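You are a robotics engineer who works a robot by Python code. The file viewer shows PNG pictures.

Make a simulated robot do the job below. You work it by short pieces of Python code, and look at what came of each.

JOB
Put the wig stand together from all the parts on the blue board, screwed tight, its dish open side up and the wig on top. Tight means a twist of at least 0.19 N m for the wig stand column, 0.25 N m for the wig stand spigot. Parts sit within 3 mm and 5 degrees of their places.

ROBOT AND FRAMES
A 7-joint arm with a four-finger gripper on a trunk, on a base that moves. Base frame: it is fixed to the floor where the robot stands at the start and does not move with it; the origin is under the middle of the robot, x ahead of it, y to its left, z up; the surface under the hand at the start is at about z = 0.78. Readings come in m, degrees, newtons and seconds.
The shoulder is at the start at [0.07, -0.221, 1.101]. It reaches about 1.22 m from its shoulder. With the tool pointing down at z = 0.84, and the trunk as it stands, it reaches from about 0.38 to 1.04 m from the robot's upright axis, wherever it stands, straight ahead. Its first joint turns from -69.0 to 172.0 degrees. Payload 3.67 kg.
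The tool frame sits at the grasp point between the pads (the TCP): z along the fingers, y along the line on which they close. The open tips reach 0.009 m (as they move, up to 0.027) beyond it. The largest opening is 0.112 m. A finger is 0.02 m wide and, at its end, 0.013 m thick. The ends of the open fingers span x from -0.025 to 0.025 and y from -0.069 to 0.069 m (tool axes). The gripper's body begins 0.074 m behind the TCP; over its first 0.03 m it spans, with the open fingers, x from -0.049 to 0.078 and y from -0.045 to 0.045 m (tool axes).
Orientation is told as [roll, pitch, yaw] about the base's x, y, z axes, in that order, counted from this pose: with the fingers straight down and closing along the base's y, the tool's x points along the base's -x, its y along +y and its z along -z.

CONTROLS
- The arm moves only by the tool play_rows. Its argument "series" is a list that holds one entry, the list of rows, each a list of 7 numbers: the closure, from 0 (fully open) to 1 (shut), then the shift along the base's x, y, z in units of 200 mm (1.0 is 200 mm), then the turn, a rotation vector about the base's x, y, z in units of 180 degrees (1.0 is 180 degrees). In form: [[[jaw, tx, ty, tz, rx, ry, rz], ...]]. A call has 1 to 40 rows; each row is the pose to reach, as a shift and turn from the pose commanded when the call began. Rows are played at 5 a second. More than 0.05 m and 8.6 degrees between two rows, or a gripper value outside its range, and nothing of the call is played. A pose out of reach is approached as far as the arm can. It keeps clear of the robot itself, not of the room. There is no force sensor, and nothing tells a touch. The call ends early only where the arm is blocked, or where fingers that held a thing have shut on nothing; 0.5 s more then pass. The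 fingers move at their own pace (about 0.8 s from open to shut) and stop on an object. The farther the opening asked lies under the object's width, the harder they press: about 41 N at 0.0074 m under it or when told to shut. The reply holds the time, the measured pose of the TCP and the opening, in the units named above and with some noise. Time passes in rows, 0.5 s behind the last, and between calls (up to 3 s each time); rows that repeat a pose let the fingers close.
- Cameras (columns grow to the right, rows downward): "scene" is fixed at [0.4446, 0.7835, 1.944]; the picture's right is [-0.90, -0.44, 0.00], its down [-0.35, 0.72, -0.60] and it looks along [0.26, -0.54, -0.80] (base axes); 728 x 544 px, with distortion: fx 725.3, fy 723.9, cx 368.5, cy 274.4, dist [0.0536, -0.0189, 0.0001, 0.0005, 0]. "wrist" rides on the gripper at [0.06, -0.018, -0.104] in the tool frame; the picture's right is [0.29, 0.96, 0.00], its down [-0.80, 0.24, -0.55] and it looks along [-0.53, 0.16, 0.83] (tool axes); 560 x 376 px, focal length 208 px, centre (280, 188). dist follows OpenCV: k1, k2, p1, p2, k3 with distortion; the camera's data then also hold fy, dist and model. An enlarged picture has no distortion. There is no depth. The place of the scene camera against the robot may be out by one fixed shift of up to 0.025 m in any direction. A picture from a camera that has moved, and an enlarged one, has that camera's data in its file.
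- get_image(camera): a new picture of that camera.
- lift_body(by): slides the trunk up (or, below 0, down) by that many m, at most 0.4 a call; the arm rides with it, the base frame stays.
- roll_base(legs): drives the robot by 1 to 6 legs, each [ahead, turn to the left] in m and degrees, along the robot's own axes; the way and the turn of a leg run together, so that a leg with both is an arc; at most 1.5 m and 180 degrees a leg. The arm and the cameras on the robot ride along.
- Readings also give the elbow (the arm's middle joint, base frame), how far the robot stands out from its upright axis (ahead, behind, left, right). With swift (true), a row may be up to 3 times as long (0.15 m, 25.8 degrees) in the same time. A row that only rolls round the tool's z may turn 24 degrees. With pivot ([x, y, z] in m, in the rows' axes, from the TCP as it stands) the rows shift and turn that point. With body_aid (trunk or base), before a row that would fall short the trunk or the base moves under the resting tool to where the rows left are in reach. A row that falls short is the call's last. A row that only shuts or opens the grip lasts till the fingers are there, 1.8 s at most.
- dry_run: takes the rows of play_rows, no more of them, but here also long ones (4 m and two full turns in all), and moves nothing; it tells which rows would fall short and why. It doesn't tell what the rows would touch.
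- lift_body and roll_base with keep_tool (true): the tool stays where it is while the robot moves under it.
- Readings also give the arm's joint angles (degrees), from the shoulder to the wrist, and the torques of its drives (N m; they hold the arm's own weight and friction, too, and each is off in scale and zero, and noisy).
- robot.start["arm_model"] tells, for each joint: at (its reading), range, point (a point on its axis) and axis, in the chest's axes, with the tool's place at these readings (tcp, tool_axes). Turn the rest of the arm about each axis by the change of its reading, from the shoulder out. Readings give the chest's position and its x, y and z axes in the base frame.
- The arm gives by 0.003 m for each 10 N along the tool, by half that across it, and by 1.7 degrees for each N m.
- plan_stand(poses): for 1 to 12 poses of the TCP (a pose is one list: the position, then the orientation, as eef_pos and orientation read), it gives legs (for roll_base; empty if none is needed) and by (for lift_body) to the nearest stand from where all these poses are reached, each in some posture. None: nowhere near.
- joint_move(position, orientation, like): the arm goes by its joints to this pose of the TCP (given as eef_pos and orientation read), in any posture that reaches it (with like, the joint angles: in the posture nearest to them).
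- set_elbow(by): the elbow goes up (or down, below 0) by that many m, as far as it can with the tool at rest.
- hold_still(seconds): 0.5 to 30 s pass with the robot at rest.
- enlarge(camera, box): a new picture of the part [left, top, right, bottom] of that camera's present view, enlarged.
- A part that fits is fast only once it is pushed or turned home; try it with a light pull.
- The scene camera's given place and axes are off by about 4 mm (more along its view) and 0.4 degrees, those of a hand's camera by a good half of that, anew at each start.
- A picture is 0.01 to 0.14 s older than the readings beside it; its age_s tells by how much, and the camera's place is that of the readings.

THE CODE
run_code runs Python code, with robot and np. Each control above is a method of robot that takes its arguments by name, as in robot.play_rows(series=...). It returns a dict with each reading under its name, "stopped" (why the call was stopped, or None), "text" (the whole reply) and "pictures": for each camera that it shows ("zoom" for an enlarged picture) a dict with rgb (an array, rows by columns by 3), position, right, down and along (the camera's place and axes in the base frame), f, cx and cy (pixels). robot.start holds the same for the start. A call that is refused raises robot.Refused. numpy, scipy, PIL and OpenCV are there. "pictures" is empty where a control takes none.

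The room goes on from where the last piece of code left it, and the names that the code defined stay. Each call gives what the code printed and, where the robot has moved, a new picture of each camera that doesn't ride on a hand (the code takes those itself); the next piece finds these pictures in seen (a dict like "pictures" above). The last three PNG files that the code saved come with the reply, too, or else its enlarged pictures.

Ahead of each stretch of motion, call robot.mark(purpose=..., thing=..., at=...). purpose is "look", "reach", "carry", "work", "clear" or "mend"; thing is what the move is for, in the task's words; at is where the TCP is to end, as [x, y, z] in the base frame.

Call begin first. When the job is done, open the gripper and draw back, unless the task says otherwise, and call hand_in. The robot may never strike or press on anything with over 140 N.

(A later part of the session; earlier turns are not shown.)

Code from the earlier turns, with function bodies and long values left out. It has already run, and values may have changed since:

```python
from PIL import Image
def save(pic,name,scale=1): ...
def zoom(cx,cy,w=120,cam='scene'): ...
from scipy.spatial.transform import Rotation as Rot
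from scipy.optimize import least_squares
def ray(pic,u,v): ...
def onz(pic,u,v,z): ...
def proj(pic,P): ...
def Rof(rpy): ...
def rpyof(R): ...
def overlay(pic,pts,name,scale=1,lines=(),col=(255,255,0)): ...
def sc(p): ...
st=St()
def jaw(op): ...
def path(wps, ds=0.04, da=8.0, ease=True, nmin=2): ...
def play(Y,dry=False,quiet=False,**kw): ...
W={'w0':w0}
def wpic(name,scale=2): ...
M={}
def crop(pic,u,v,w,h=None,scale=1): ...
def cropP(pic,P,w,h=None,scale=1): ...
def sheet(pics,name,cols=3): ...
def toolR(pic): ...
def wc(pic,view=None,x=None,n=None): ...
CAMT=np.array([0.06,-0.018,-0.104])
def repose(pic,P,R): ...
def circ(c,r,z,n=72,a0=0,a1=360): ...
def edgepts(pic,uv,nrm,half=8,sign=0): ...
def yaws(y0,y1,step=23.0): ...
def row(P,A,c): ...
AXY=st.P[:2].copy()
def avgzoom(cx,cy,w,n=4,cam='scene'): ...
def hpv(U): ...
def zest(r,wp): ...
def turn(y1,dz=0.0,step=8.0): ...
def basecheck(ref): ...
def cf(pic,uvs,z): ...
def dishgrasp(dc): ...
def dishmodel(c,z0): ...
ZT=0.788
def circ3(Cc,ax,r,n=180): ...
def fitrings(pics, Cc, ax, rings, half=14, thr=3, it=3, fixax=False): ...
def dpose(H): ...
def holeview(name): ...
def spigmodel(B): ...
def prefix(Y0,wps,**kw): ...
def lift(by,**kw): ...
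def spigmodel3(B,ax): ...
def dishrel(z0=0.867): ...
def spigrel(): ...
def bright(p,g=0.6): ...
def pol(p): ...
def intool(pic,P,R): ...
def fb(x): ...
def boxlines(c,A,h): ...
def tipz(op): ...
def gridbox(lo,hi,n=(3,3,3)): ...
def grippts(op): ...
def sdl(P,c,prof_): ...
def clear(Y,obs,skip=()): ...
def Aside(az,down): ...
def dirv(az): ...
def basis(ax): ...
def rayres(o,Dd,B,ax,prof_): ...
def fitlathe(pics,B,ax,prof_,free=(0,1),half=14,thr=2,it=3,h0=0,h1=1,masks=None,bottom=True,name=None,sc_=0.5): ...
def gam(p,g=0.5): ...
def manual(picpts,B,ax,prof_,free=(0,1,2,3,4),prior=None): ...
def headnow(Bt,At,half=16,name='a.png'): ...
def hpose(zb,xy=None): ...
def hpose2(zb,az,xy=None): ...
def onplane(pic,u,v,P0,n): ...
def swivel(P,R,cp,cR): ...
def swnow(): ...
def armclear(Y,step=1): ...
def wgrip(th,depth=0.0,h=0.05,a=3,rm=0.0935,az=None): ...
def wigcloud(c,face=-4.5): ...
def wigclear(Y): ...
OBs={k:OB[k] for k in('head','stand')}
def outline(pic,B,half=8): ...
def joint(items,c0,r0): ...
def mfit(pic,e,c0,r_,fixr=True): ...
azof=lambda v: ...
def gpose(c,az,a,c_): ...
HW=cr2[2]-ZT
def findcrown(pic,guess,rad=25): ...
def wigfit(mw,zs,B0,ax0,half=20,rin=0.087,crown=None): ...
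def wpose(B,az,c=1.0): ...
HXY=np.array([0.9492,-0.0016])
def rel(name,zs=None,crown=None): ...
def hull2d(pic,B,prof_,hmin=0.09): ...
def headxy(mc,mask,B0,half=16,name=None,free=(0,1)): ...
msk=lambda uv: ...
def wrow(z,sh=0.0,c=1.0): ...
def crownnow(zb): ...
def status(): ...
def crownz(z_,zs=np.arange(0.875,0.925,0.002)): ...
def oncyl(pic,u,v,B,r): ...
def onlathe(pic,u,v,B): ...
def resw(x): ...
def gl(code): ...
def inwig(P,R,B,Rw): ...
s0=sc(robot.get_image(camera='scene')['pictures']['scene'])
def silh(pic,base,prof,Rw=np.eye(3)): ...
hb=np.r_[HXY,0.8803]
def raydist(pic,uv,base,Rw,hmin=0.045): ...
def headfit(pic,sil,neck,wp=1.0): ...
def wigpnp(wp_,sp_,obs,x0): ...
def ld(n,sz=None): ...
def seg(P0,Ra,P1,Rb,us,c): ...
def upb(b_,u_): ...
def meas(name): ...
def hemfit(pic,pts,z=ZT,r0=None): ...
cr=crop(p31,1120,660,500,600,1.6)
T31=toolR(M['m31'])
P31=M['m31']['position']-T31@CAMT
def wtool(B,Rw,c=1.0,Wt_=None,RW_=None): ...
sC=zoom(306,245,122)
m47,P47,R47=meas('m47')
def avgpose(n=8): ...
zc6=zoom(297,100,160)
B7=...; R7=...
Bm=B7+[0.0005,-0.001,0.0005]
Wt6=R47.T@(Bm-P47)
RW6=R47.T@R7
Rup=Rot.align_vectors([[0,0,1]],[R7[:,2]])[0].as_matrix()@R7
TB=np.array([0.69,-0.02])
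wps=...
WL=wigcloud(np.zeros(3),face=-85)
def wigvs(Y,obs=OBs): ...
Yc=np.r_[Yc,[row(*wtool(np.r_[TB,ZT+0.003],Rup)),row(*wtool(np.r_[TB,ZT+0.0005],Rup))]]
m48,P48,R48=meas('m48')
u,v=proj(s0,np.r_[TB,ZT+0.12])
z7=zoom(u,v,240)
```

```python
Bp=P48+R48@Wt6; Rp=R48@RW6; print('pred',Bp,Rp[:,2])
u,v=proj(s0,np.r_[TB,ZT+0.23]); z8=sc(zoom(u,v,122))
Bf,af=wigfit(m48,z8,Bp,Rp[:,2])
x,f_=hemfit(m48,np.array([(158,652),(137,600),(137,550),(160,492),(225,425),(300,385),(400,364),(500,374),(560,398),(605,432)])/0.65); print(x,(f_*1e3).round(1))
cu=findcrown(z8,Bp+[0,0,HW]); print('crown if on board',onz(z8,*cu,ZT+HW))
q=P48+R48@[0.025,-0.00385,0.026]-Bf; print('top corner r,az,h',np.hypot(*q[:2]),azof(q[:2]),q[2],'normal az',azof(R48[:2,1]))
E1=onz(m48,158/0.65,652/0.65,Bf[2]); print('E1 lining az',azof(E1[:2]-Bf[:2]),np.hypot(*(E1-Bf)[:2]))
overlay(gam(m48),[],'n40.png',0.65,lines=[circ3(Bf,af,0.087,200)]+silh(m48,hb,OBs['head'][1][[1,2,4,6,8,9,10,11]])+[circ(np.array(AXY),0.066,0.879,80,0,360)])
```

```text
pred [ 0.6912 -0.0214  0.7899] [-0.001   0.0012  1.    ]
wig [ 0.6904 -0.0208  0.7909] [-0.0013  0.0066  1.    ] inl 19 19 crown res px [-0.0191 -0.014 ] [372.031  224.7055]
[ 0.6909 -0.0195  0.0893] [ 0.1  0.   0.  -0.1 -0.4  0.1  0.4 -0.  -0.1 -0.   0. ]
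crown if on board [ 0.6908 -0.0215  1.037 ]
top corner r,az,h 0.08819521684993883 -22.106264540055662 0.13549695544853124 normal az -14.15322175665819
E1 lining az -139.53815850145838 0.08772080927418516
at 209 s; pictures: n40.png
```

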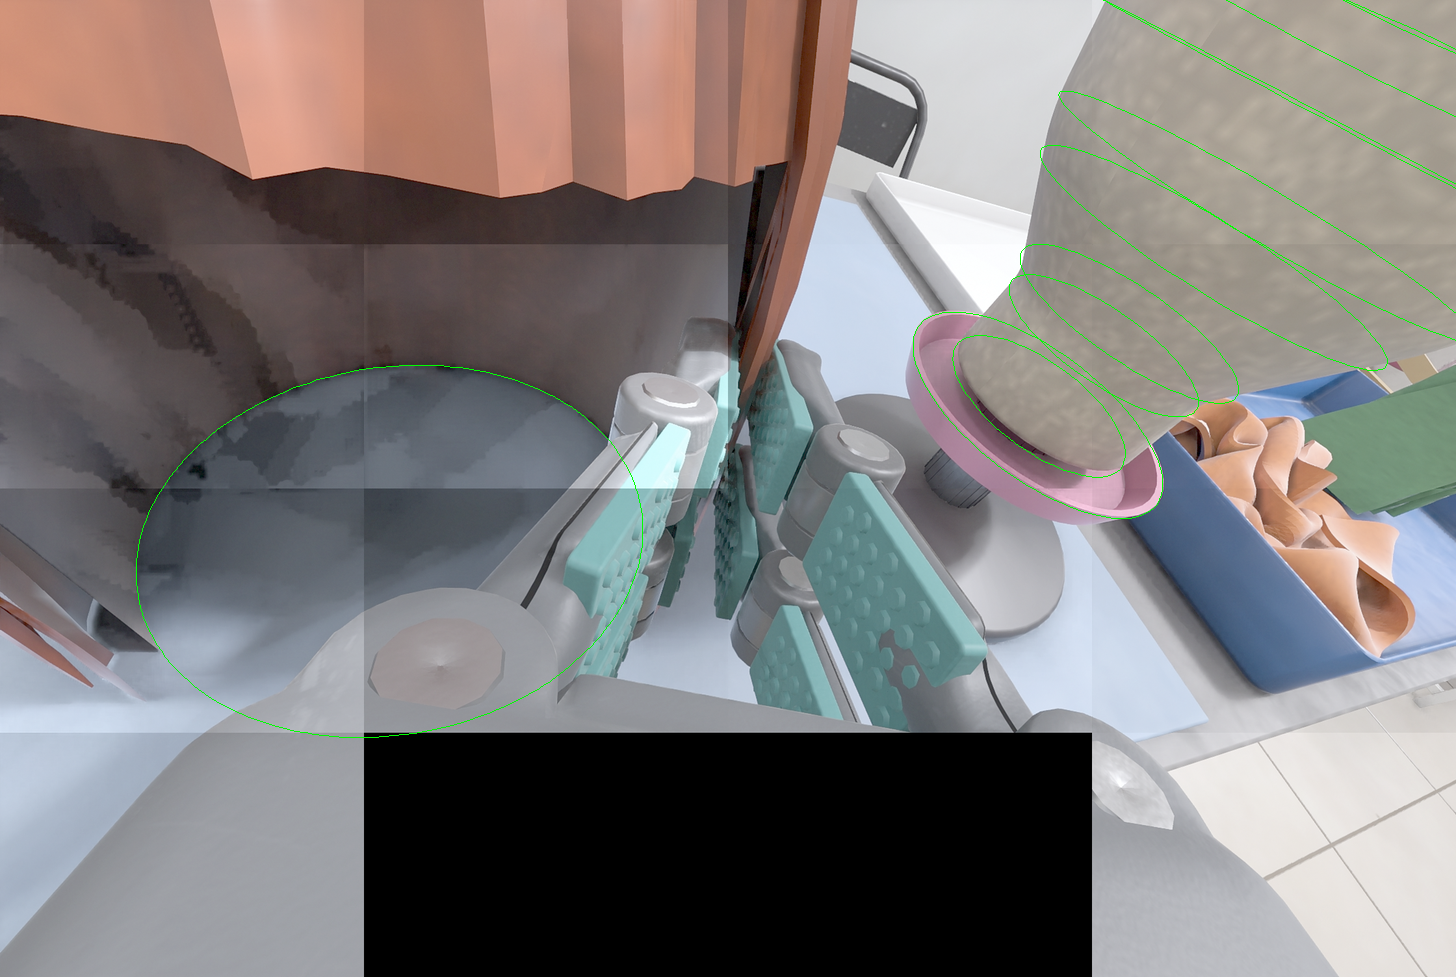

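```python
sD=sc(zoom(306,235,122))
def ringfit(views,c0,r0,half=10):
    c=np.array(c0,float)
    for it in range(3):
        E=[]
        for pic,a0,a1 in views:
            uv=proj(pic,circ(c[:2],r0,c[2],60,a0,a1)); n=proj(pic,circ(c[:2],r0*1.01,c[2],60,a0,a1))-uv
            tg=np.gradient(uv,axis=0); tg/=np.linalg.norm(tg,axis=1)[:,None]; nn=np.c_[tg[:,1],-tg[:,0]]; nn*=np.sign((nn*n).sum(1))[:,None]
            e,sv=edgepts(pic,uv,nn,half if it==0 else 5); E.append((pic,e,nn,sv>2,a0,a1))
        def f(x):
            return np.concatenate([(((proj(pic,circ(x[:2]*1e-3,r0,x[2]*1e-3,60,a0,a1))-e)*nn).sum(1))[ok] for pic,e,nn,ok,a0,a1 in E])
        s=least_squares(f,c*1e3,loss='soft_l1',f_scale=0.7); c=s.x*1e-3
    print(c,'inl',(np.abs(s.fun)<1).sum(),len(s.fun)); return c
cd=ringfit([(sD,40,200),(m48,130,280)],np.r_[AXY,0.879],0.066,5)
cn=ringfit([(sD,60,185),(m48,150,270)],np.r_[0.9505,-0.002,0.8808],0.0455,8)
print('neck - dish mm',((cn-cd)*1e3).round(1))
CW=np.array([0.6907,-0.0212]); nA=-12.0
def lowpose(C,nA,rho,s_,h,down=2.0):
    A=Aside(nA+90,down); tipc=np.r_[C+rho*dirv(nA)[:2]+s_*dirv(nA+90)[:2],ZT+h]; return tipc-Rof(A)@[0,0,0.026],A
bias=np.array([0.0008,-0.0006,0.0008])
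Pl,Al=lowpose(CW,nA,0.0925,-0.0165,0.042); Pl=Pl-bias; print(Pl,Al)
Pd=st.P+[0,0,-0.0025]; o1=0.001*np.r_[dirv(nA)[:2],0]
Y=[row(Pd,st.rpy,1),row(Pd,st.rpy,1),row(Pd,st.rpy,jaw(0.022))]+seg(Pd,st.R,Pl,Rof(Al),[0.1,0.35,0.65,0.88,1.0],jaw(0.022))
Y=np.array(Y); play(Y,dry=True); clear(Y,OBs)
for y in Y[2:]:
    Rt=Rof(y[3:6]); print([np.round([(q:=y[:3]+Rt@np.array(c_)-np.r_[CW,ZT])[:2]@dirv(nA)[:2],q[:2]@dirv(nA+90)[:2],q[2]],4) for c_ in [(0.025,0,0.026),(-0.025,0,0.026)]])
Rt=Rof(Al)
for k,G in grippts(0.022).items():
    Q=G@Rt.T+Pl; print(k,(Q[:,2].min()-ZT).round(4),Q[:,1].max().round(3),Q[:,0].min().round(3))
for uv in [(520,205),(1000,333)]: pass
for uv in [(200,205),(900,408),(1080,455)]: print('table edge',onz(sc(z7),uv[0]/1.5,uv[1]/1.5,0.784))
```

```text
[ 0.9493 -0.0008  0.8796] inl 109 120
[ 0.9502 -0.0007  0.8827] inl 106 119
neck - dish mm [1.  0.1 3.1]
[ 0.7715 -0.0814  0.8301] [   0.   88. -102.]
8 rows; every row is in reach
{'head': (0.102, 'dist+', 2), 'stand': (0.0751, 'dist+', 7), 'table': (-0.0039, 'box', 7)}
[array([ 0.0889, -0.0147,  0.1345]), array([ 0.0903, -0.0295,  0.0868])]
[array([ 0.0892, -0.0146,  0.1278]), array([ 0.0905, -0.0282,  0.0797])]
[array([ 0.0898, -0.0146,  0.1108]), array([ 0.0908, -0.0249,  0.0619])]
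[array([ 0.0906, -0.0148,  0.0903]), array([ 0.0912, -0.0212,  0.0407])]
[array([ 0.0912, -0.015 ,  0.0745]), array([ 0.0914, -0.0184,  0.0246])]
[array([ 0.0916, -0.0152,  0.0662]), array([ 0.0916, -0.017 ,  0.0162])]
dist+ 0.0162 -0.057 0.781
prox+ 0.0173 -0.088 0.772
dist- 0.0162 -0.049 0.747
prox- 0.0173 -0.078 0.717
body 0.0168 -0.147 0.699
box -0.0039 -0.163 0.732
cam 0.0967 -0.17 0.712
ball 0.0024 -0.251 0.678
table edge [ 0.9145 -0.1517  0.784 ]
table edge [ 0.5765 -0.1826  0.784 ]
table edge [ 0.4954 -0.1929  0.784 ]
at 209 s; pictures: scene, 855_zoom.png
```

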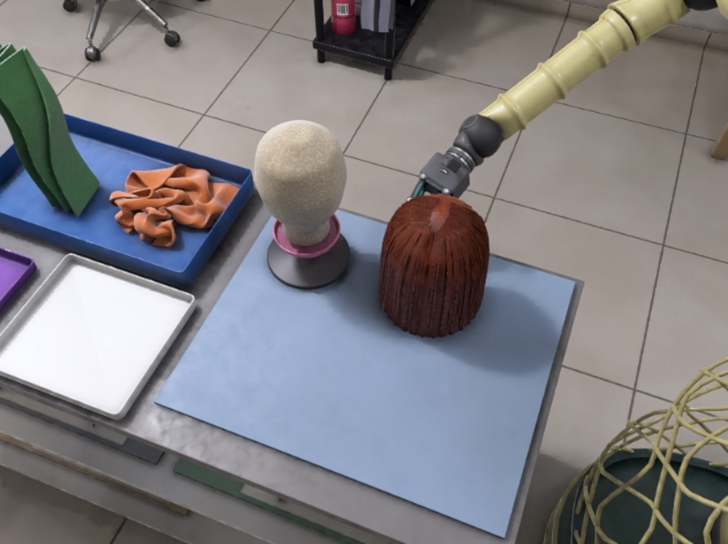

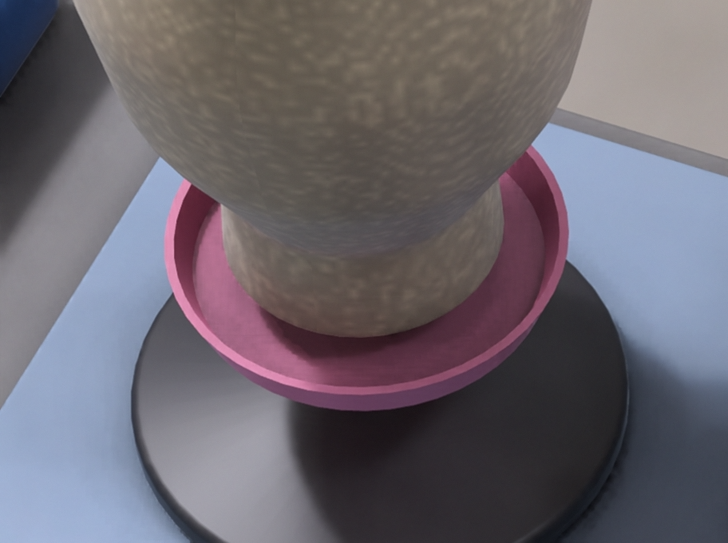

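```python
cands=[k for k in ['S3','G3','zw','zn','Sh','sA','zG','gN','t2','tc'] if k in globals()]
sheet([{'rgb':np.array(Image.fromarray(globals()[k]['rgb']).resize((364,272)))} for k in cands],'n41.png',4); print(cands)
p28=wc(M['m28'])
overlay(cropP(p28,np.r_[AXY,0.88],700,500,1.5),[],'n42.png',1,lines=[circ(np.array(AXY),0.066,0.879,80,0,360),circ(np.array(HXY),0.0455,0.8803,80,0,360)])
overlay(cropP(gam(m48),np.r_[AXY,0.88],500,400,2.2),[],'n43.png',1,lines=[circ(cd[:2],0.066,cd[2],80,0,360),circ(cn[:2],0.0455,cn[2],80,0,360),circ(cd[:2],0.024,0.8665,80,0,360)])
```

```text
['S3', 'G3', 'zw', 'zn', 'Sh', 'sA', 'zG', 'gN', 't2', 'tc']
at 209 s; pictures: n41.png, n42.png, n43.png
```

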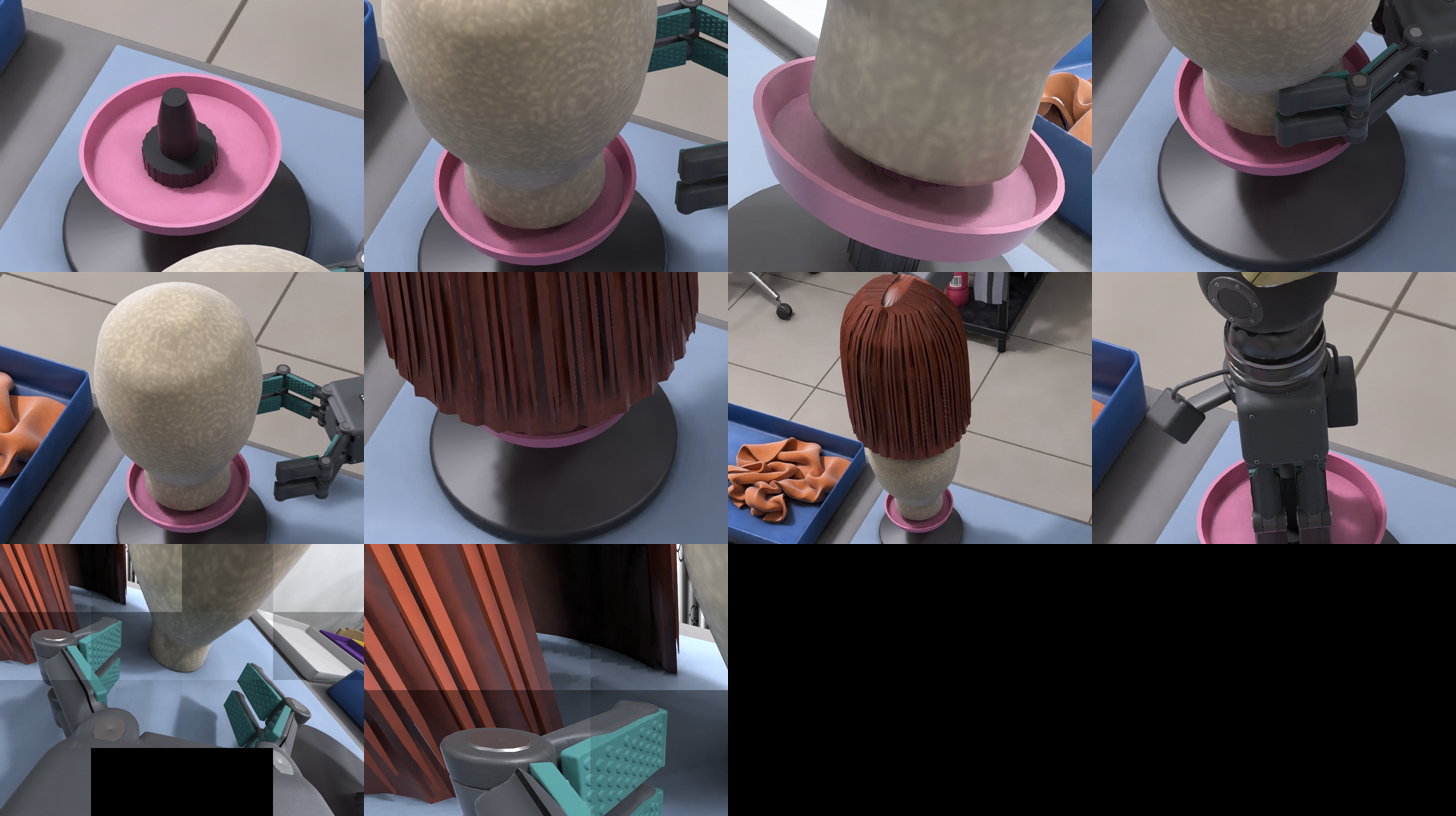

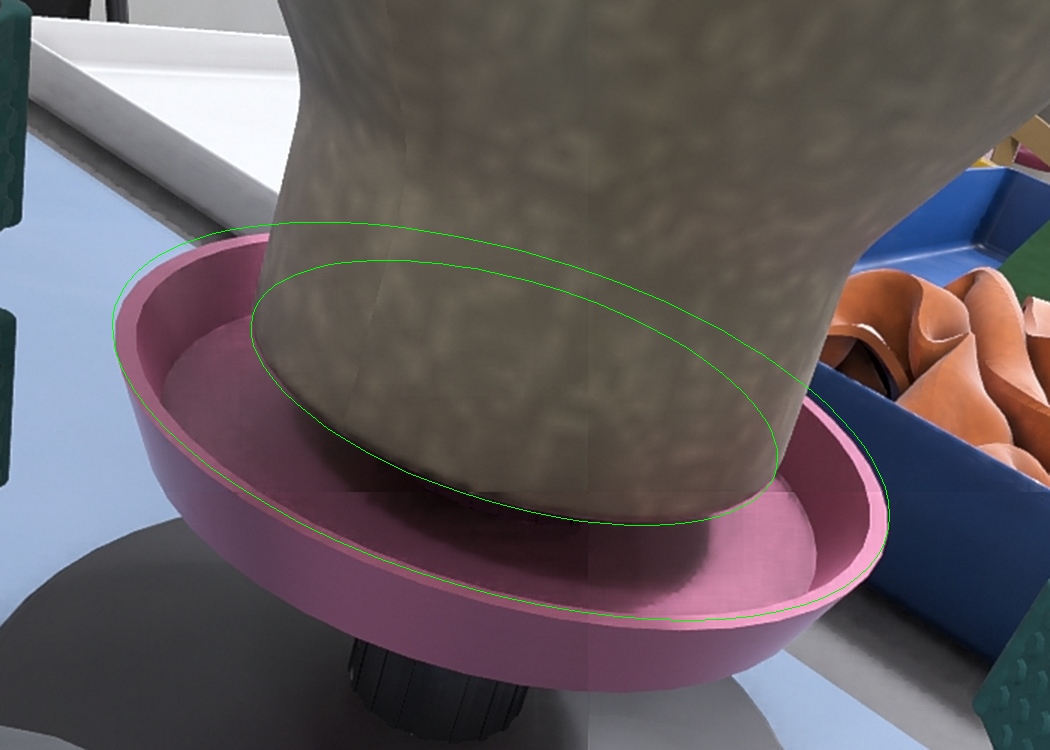

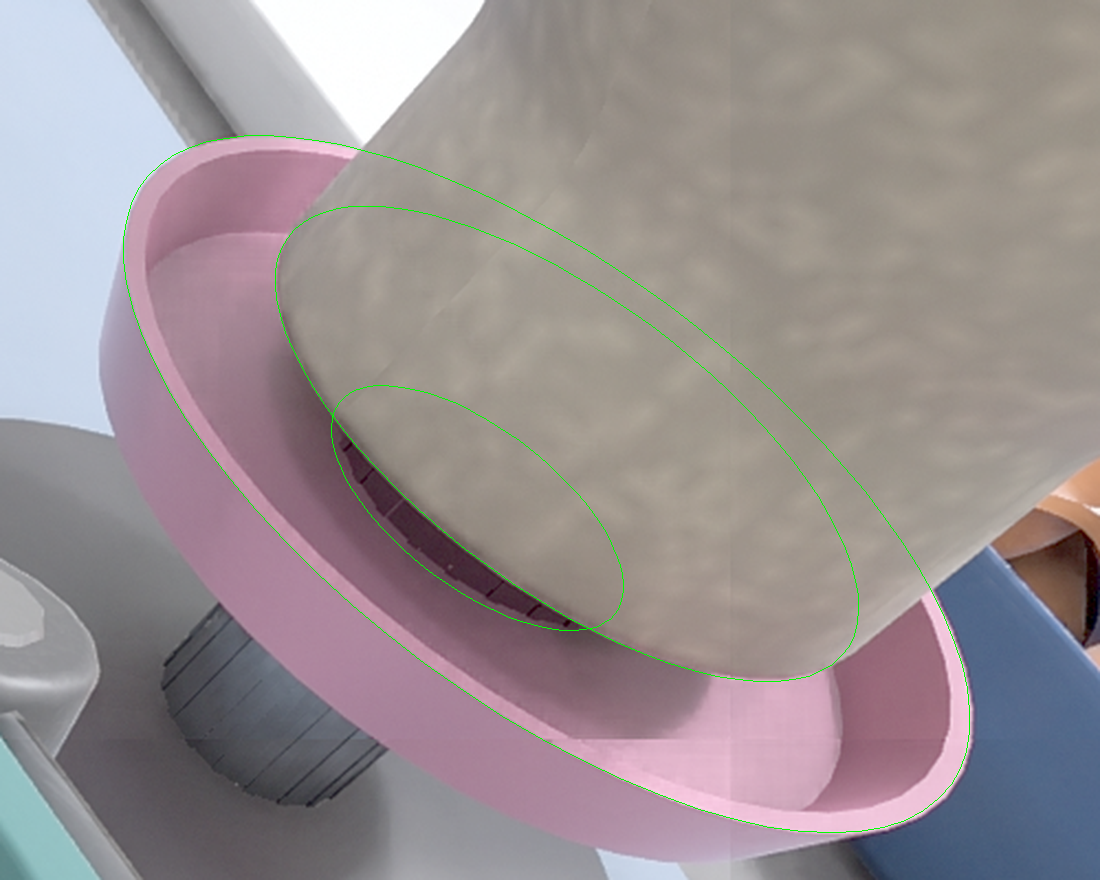

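```python
Pl,Al=lowpose(CW,nA,0.0925,-0.0165,0.047); Pl=Pl-bias
Y=np.array([row(Pd,st.rpy,1),row(Pd+[0,0,-0.0003],st.rpy,1),row(Pd+[0,0,-0.0003],st.rpy,jaw(0.022))]+seg(Pd,st.R,Pl,Rof(Al),[0.1,0.35,0.65,0.88,1.0],jaw(0.022)))
robot.mark(purpose='mend',thing='wig',at=[float(a) for a in Y[-1,:3]])
try: r=play(Y)
except RuntimeError as e: print(e)
m49,P49,R49=meas('m49'); save(gam(m49),'n44.png',0.65); cr49=crop(m49,1120,660,500,600,1.6); save(gam(cr49),'n45.png')
u,v=proj(s0,np.r_[TB,ZT+0.23]); z9=sc(zoom(u,v,122)); cu=findcrown(z9,np.r_[CW,ZT+HW]); print('crown',onz(z9,*cu,ZT+HW))
u,v=proj(m49,np.r_[AXY,0.88])/4; zn2=zoom(u,v,96,'wrist'); save(gam(zn2),'n46.png',2)
```

```text
t 211.3 pos [0.7731, -0.0808, 0.8346] ori [2.3, 87.9, -99.6] open 0.0217 stop None
  q [45.4, 55.3, 95.1, 82.5, 15.7, -44.2, 39.9] tau [34.89, 21.19, 15.49, 5.92, 0.83, -1.21, 0.15] elbow [0.4282, -0.5503, 1.1266] chest [0.0, 0.0001, 1.3517]
mosaic m49 11.0 s [0. 0. 0.] (829.9, 1120.0, 752.0) (829.9, 1120.0, 752.0)
tool [ 0.7731 -0.081   0.8354] [   1.3223   87.8715 -100.6124] off [1.6 0.3 0.3] [-0.14 -0.02  0.07]
crown [ 0.6902 -0.0202  1.037 ]
at 211 s; pictures: scene, n44.png, n45.png, n46.png
```

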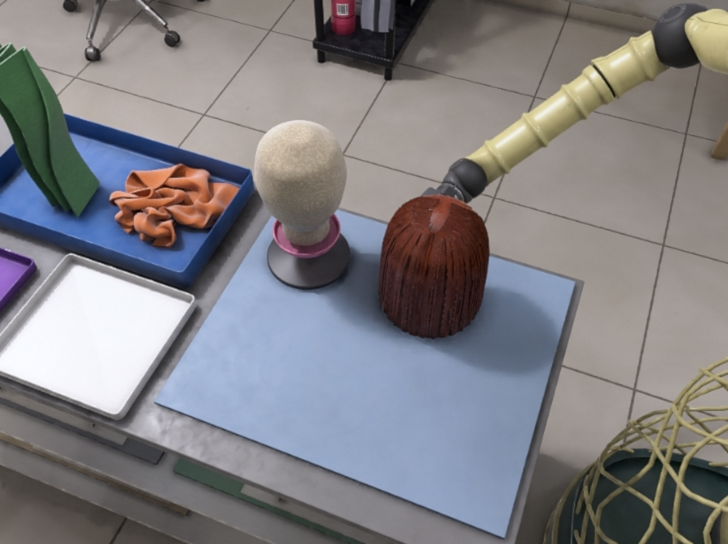

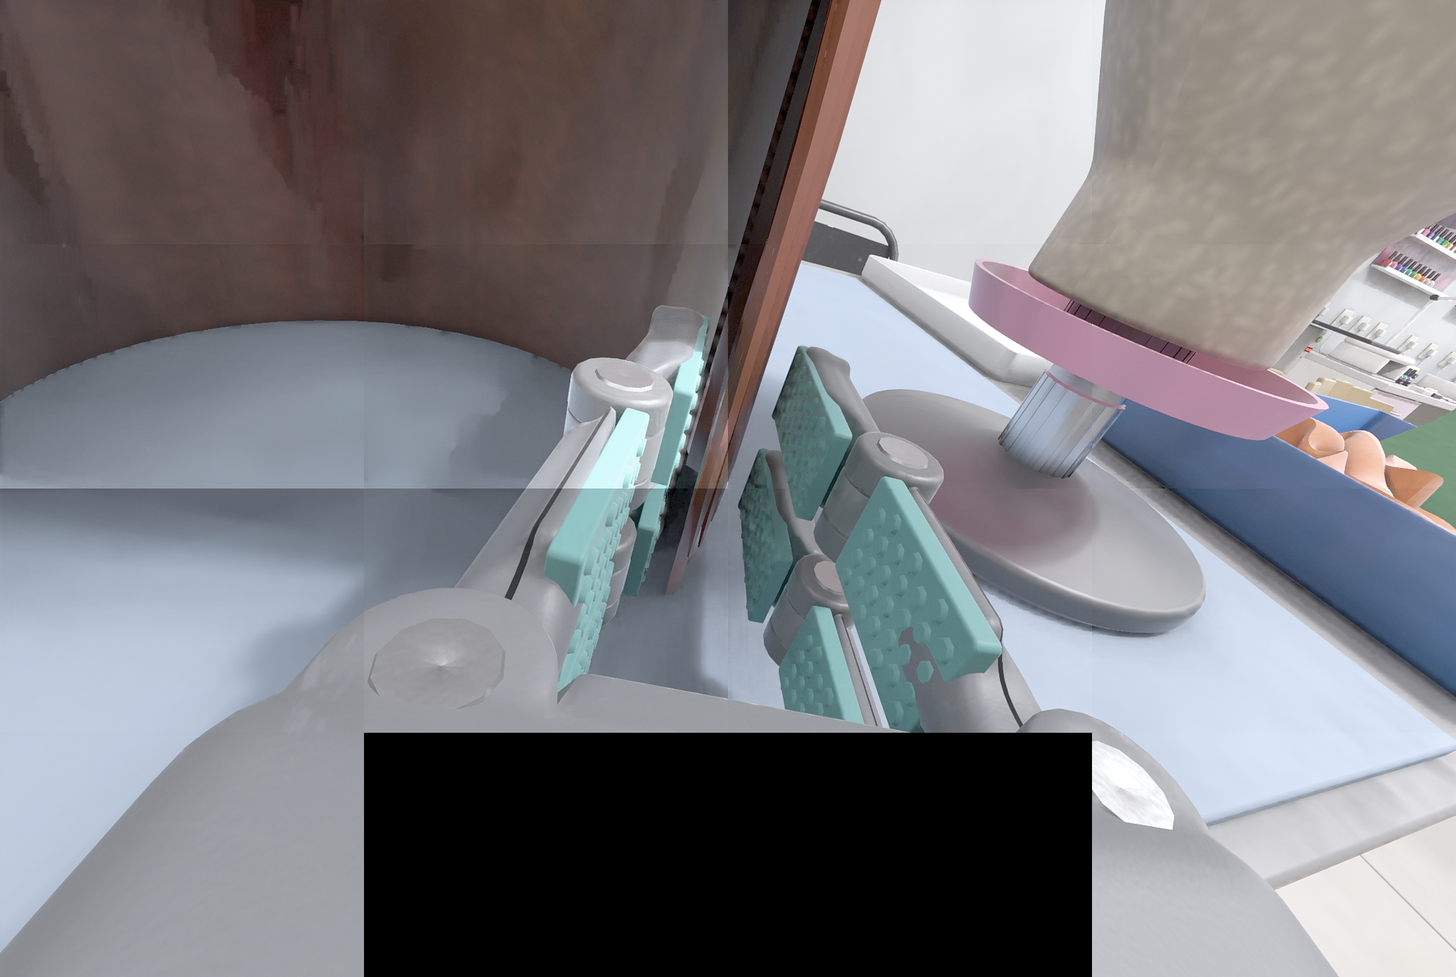

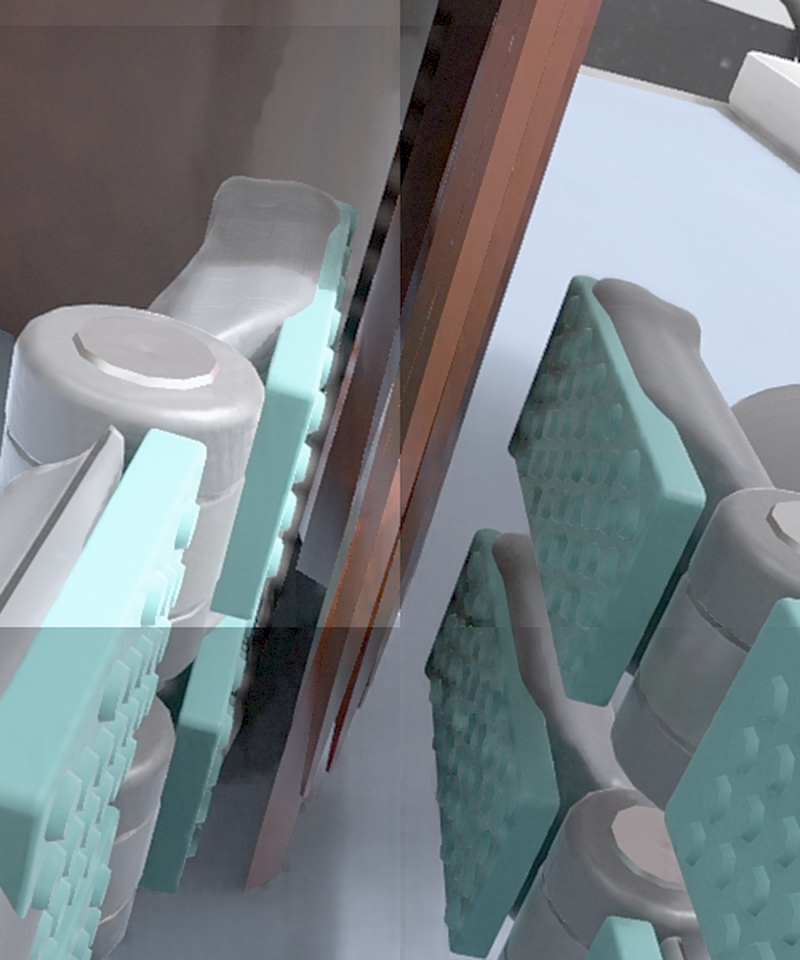

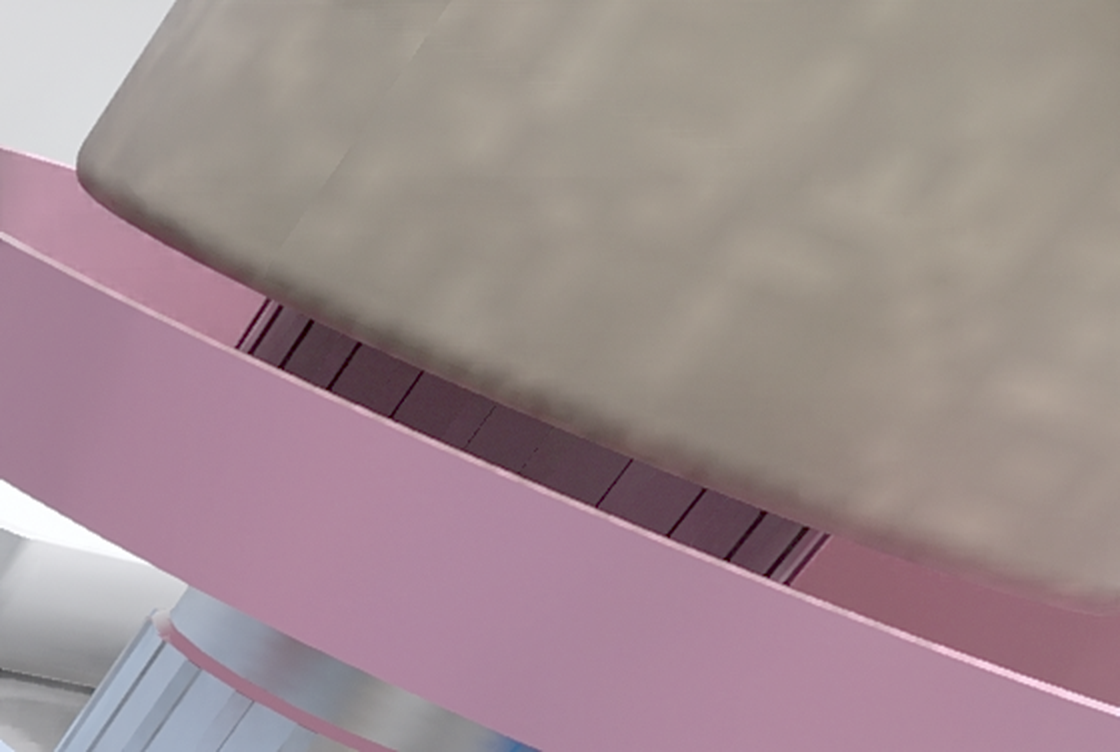

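```python
x,f_=hemfit(m49,np.array([(1,401),(60,369),(130,344),(230,325),(330,320),(430,328),(510,346),(570,371)])/0.65,r0=1); print(x,(f_*1e3).round(1))
CW=np.array([0.6903,-0.0204])
E2=onz(cr49,246,892,ZT); print('E2',E2,np.hypot(*(E2[:2]-CW)),azof(E2[:2]-CW))
nn=R49[:,1]; tt=np.cross([0,0,1],nn); print('normal az',azof(nn[:2]))
for c_ in [(0.025,0,0.026),(-0.025,0,0.026)]:
    q=P49+R49@np.array(c_)-np.r_[CW,ZT]; print('rho,s,h',q@nn,q@tt,q[2])
q=E2-np.r_[CW,ZT]; print('E2 rho,s',q@nn,q@tt)
print('E2 in tool now',R49.T@(E2-P49)); E2o=onz(cr,243,936,ZT); print('E2 in tool at first low pinch',T31.T@(E2o-P31))
# lining edge (vertical line): azimuth on r=0.087
for uv in [(440,0),(400,130),(365,255)]:
    o,d=ray(cr49,*uv); p=o[:2]-CW; a=d[:2]@d[:2]; b=2*p@d[:2]; c=p@p-0.087**2; D=b*b-4*a*c
    print('closest',abs(np.cross(p,d[:2]))/np.sqrt(a),'view az',azof(d[:2]),[azof(p+(-b+sg*np.sqrt(max(D,0)))/(2*a)*d[:2]).round(1) for sg in (-1,1)])
save(gam(crop(M['m30'],1120,660,500,600,1.6)),'n47.png')
```

```text
[ 0.6886 -0.0181  0.087 ] [-0.6 -0.1  0.4  0.3 -0.2 -0.1  0.2 -0.4 -0. ]
E2 [ 0.7704 -0.0762  0.788 ] 0.09767230603343527 -34.874437454040184
normal az -11.933836983628492
rho,s,h 0.09359323287236647 -0.015294692825962849 0.07138182007511118
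rho,s,h 0.09359323287236654 -0.017151252956122097 0.021416318496512043
E2 rho,s 0.08994731526912815 -0.03807036687291011
E2 in tool now [-0.0472 -0.0036  0.0059]
E2 in tool at first low pinch [-0.0495 -0.003   0.0014]
closest 0.08534666652822599 view az 74.05166184198507 [np.float64(-27.1), np.float64(-4.8)]
closest 0.08513012191714221 view az 74.14186726027899 [np.float64(-27.8), np.float64(-4.0)]
closest 0.08524805901221126 view az 74.09274942990781 [np.float64(-27.4), np.float64(-4.4)]
at 211 s; pictures: n47.png
```

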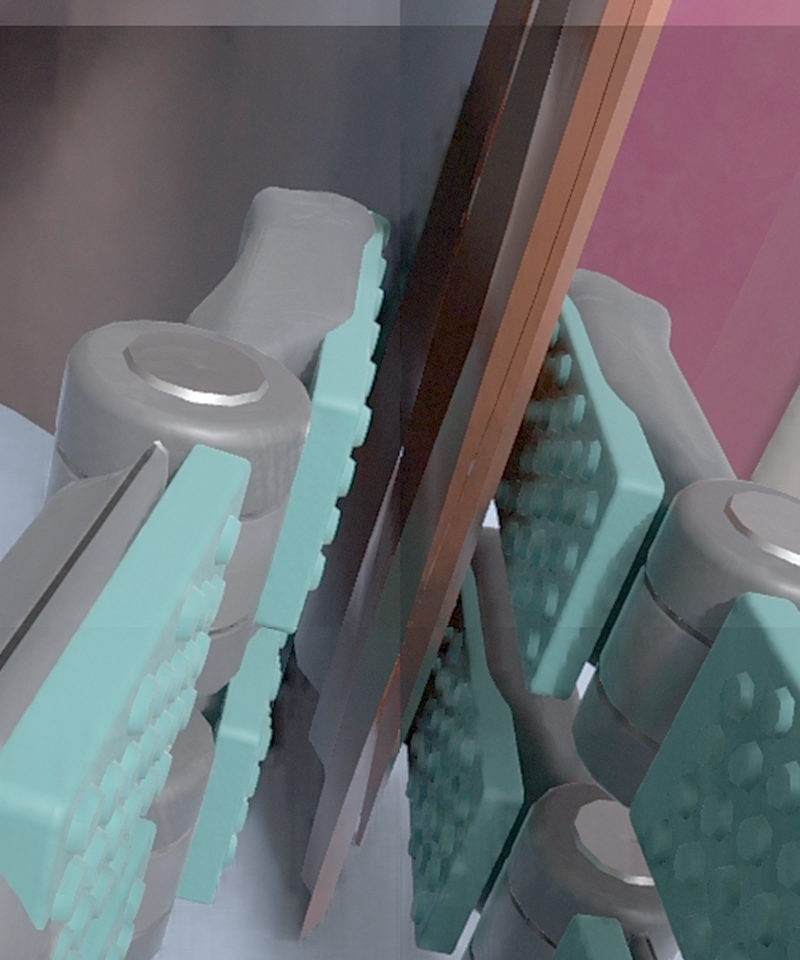

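```python
Y=np.array([row(st.P,st.rpy,1),row(st.P+[0,0,0.003],st.rpy,1),row(st.P+[0,0,0.012],st.rpy,1),row(st.P+[0,0,0.02],st.rpy,1)])
robot.mark(purpose='carry',thing='wig',at=[1.032,-0.063,0.937])
try: r=play(Y)
except RuntimeError as e: print(e)
m50,P50,R50=meas('m50'); save(gam(m50),'n48.png',0.65); cr50=crop(m50,1120,660,500,600,1.6); save(gam(cr50),'n49.png')
u,v=proj(s0,np.r_[TB,ZT+0.25]); z10=sc(zoom(u,v,122)); u,v=proj(s0,np.r_[TB,ZT+0.13]); z11=sc(zoom(u,v,230)); sheet([z10,z11],'n50.png',2); wpic('w50',0)
```

```text
t 212.9 pos [0.7735, -0.0831, 0.8559] ori [6.3, 87.8, -95.7] open 0.0086 stop None
  q [46.7, 56.9, 94.8, 85.0, 16.0, -43.0, 40.5] tau [35.19, 19.77, 16.61, 6.31, 1.09, -1.68, 0.35] elbow [0.4296, -0.5627, 1.1402] chest [0.0001, -0.0002, 1.3517]
mosaic m50 11.5 s [0. 0. 0.] (829.9, 1120.0, 752.0) (829.9, 1120.0, 752.0)
tool [ 0.7733 -0.0829  0.8557] [  5.6805  87.8027 -96.3548] off [ 1.8 -1.5  0.6] [-0.23 -0.17 -0.03]
at 213 s; pictures: scene, n48.png, n49.png, n50.png
```

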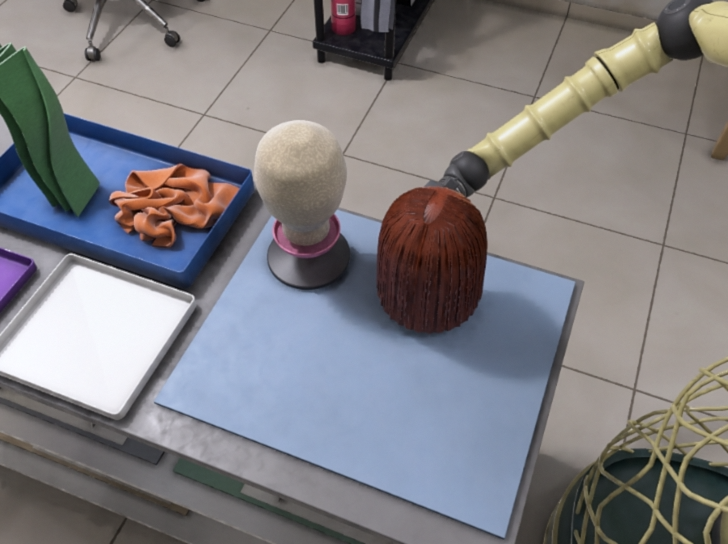

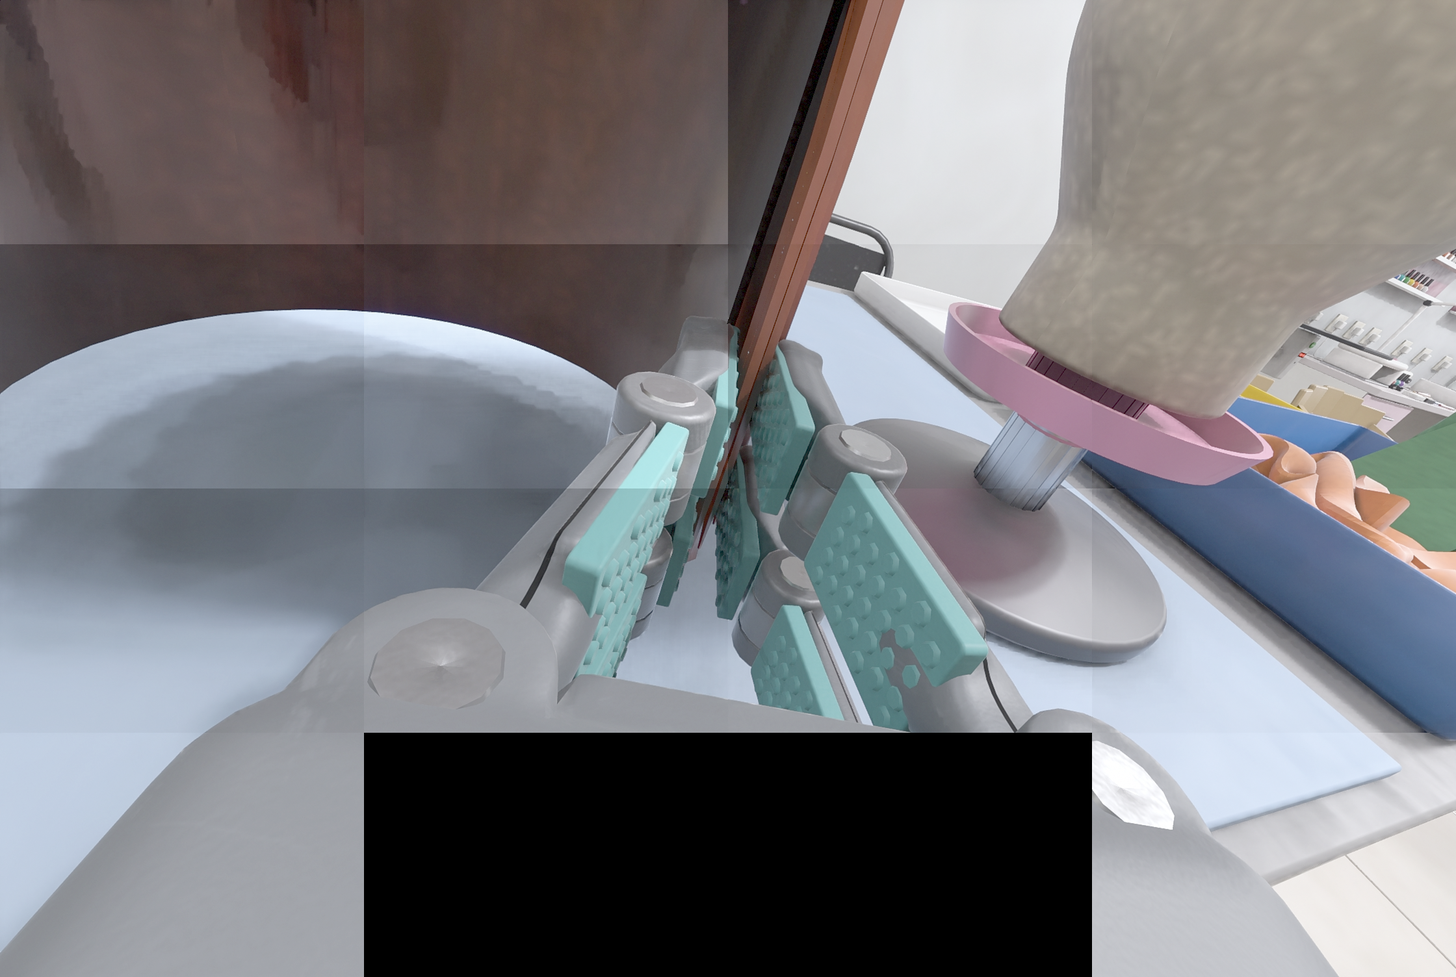

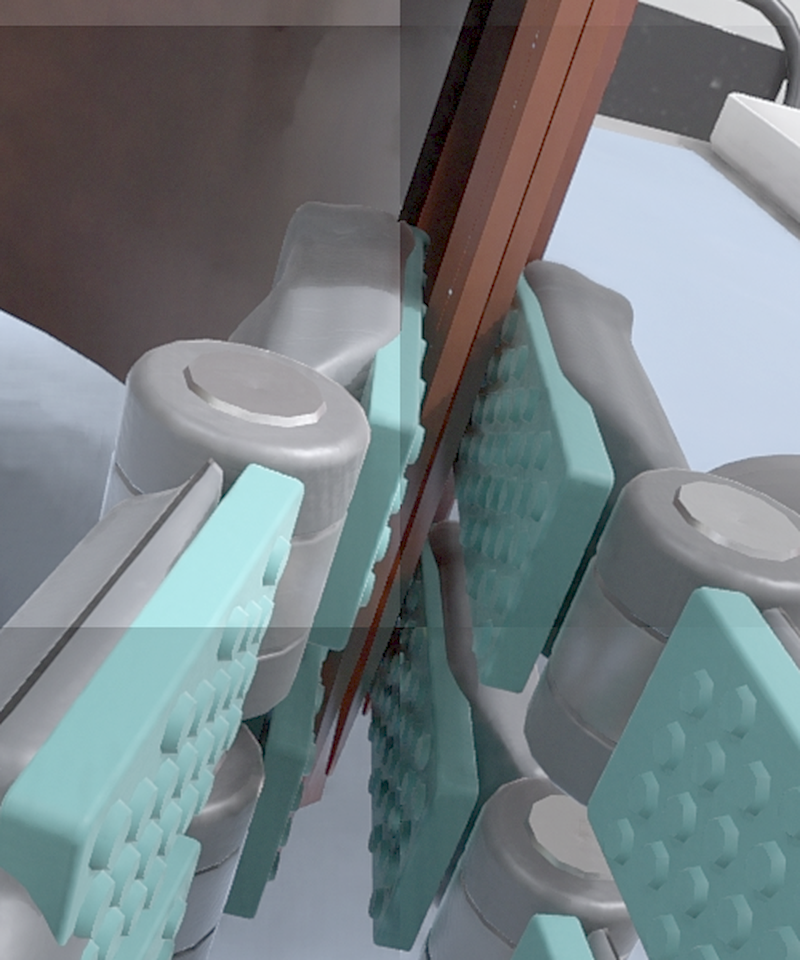

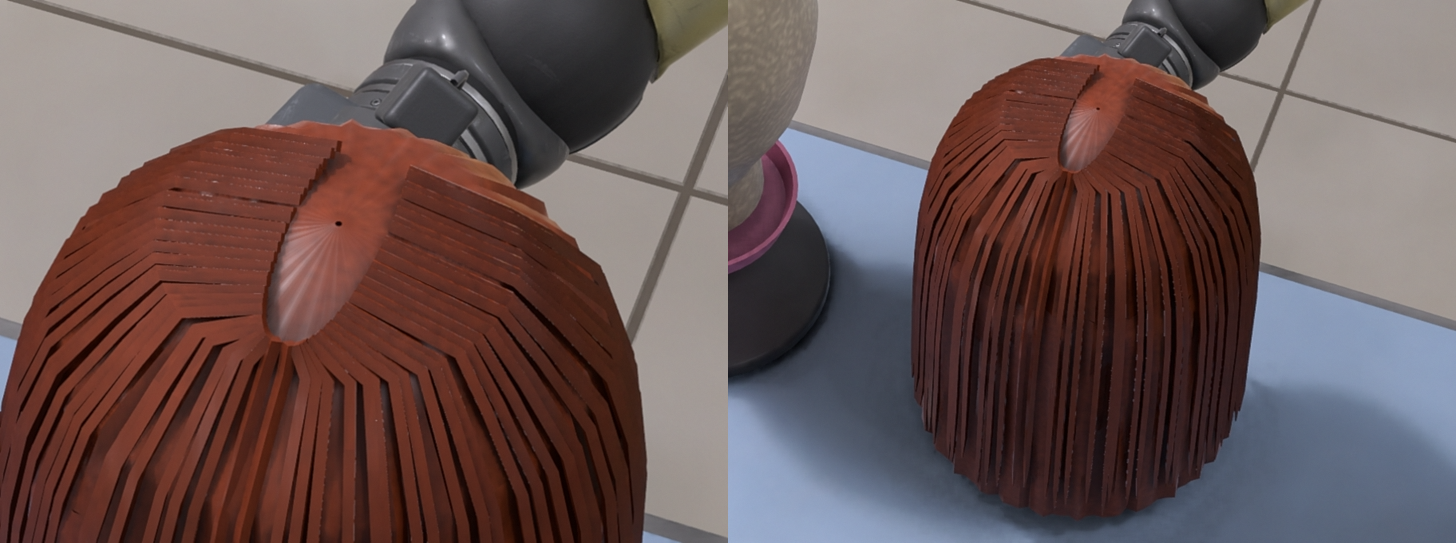

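```python
def wigfit2(mw,zs,cu,B0,pts=None,z_prior=None,umax=930):
    B=np.array(B0,float); ax=np.array([0,0,1.]); o=np.array(mw['position'])
    for k in range(4):
        if k==0 and pts is not None: e=np.array(pts,float)
        else:
            uv=proj(mw,circ3(B,ax,0.087,400)); n=proj(mw,circ3(B,ax,0.087*1.01,400))-uv; tg=np.gradient(uv,axis=0); tg/=np.linalg.norm(tg,axis=1)[:,None]; n=np.c_[tg[:,1],-tg[:,0]]
            ok=(uv[:,0]>10)&(uv[:,0]<umax)&(uv[:,1]>10)&(uv[:,1]<620); e,sv=edgepts(mw,uv[ok],n[ok],8); e=e[sv>2]
        d=np.array([ray(mw,*p)[1] for p in e])
        def f(x):
            c_=x[:3]*1e-3; a=Rot.from_rotvec(np.r_[x[3:],0]*1e-2).apply(ax); t=(c_-o)@a/(d@a)
            return np.r_[(np.linalg.norm(o+t[:,None]*d-c_,axis=1)-0.087)*1e3,(proj(zs,c_+HW*a)-cu)*0.15,0 if z_prior is None else (c_[2]-z_prior)*1e3*0.5]
        s=least_squares(f,np.r_[B*1e3,0,0],loss='soft_l1',f_scale=0.6); B=s.x[:3]*1e-3; ax=Rot.from_rotvec(np.r_[s.x[3:],0]*1e-2).apply(ax)
    print('wig',B,ax,'rms',s.fun.std().round(2),len(s.fun)); return B,ax
b49=wigfit2(m49,z9,findcrown(z9,np.r_[CW,ZT+HW]),np.r_[CW,ZT],np.array([(1,401),(60,369),(130,344),(230,325),(330,320),(430,328),(510,346),(570,371)])/0.65,ZT,umax=860)
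cu10=findcrown(z10,onz(z10,339,224,ZT+0.02+HW),10)
b50=wigfit2(m50,z10,cu10,np.r_[CW,ZT+0.02],np.array([(1,393),(60,357),(150,326),(290,309),(420,318),(520,342),(610,386)])/0.65,ZT+0.0205)
b50f=wigfit2(m50,z10,cu10,np.r_[CW,ZT+0.02],np.array([(1,393),(60,357),(150,326),(290,309),(420,318),(520,342),(610,386)])/0.65,None)
for (B_,a_),P_,R_ in ((b49,P49,R49),(b50,P50,R50),(b50f,P50,R50)):
    print('in tool B',R_.T@(B_-P_),'axis',R_.T@a_)
overlay(z11,[],'n51.png',1.6,lines=[circ3(*b50,0.0992,200),circ3(b50[0]+0.13*b50[1],b50[1],0.098,200)])
overlay(sc(z7),[],'n52.png',1.6,lines=[circ3(Bf,af,0.0992,200),circ3(Bf+0.13*af,af,0.098,200)])
```

```text
wig [ 0.69   -0.0198  0.7886] [0.0006 0.0012 1.    ] rms 0.15 136
wig [ 0.6928 -0.0166  0.8105] [0.0251 0.0043 0.9997] rms 0.12 160
wig [ 0.6929 -0.0167  0.8106] [0.0255 0.0044 0.9997] rms 0.09 160
in tool B [-0.045  -0.094   0.0444] axis [ 0.9994  0.0012 -0.0358]
in tool B [-0.043  -0.0927  0.0497] axis [ 0.9992  0.0275 -0.0287]
in tool B [-0.0429 -0.0926  0.0496] axis [ 0.9992  0.0278 -0.0285]
at 213 s; pictures: n51.png, n52.png
```

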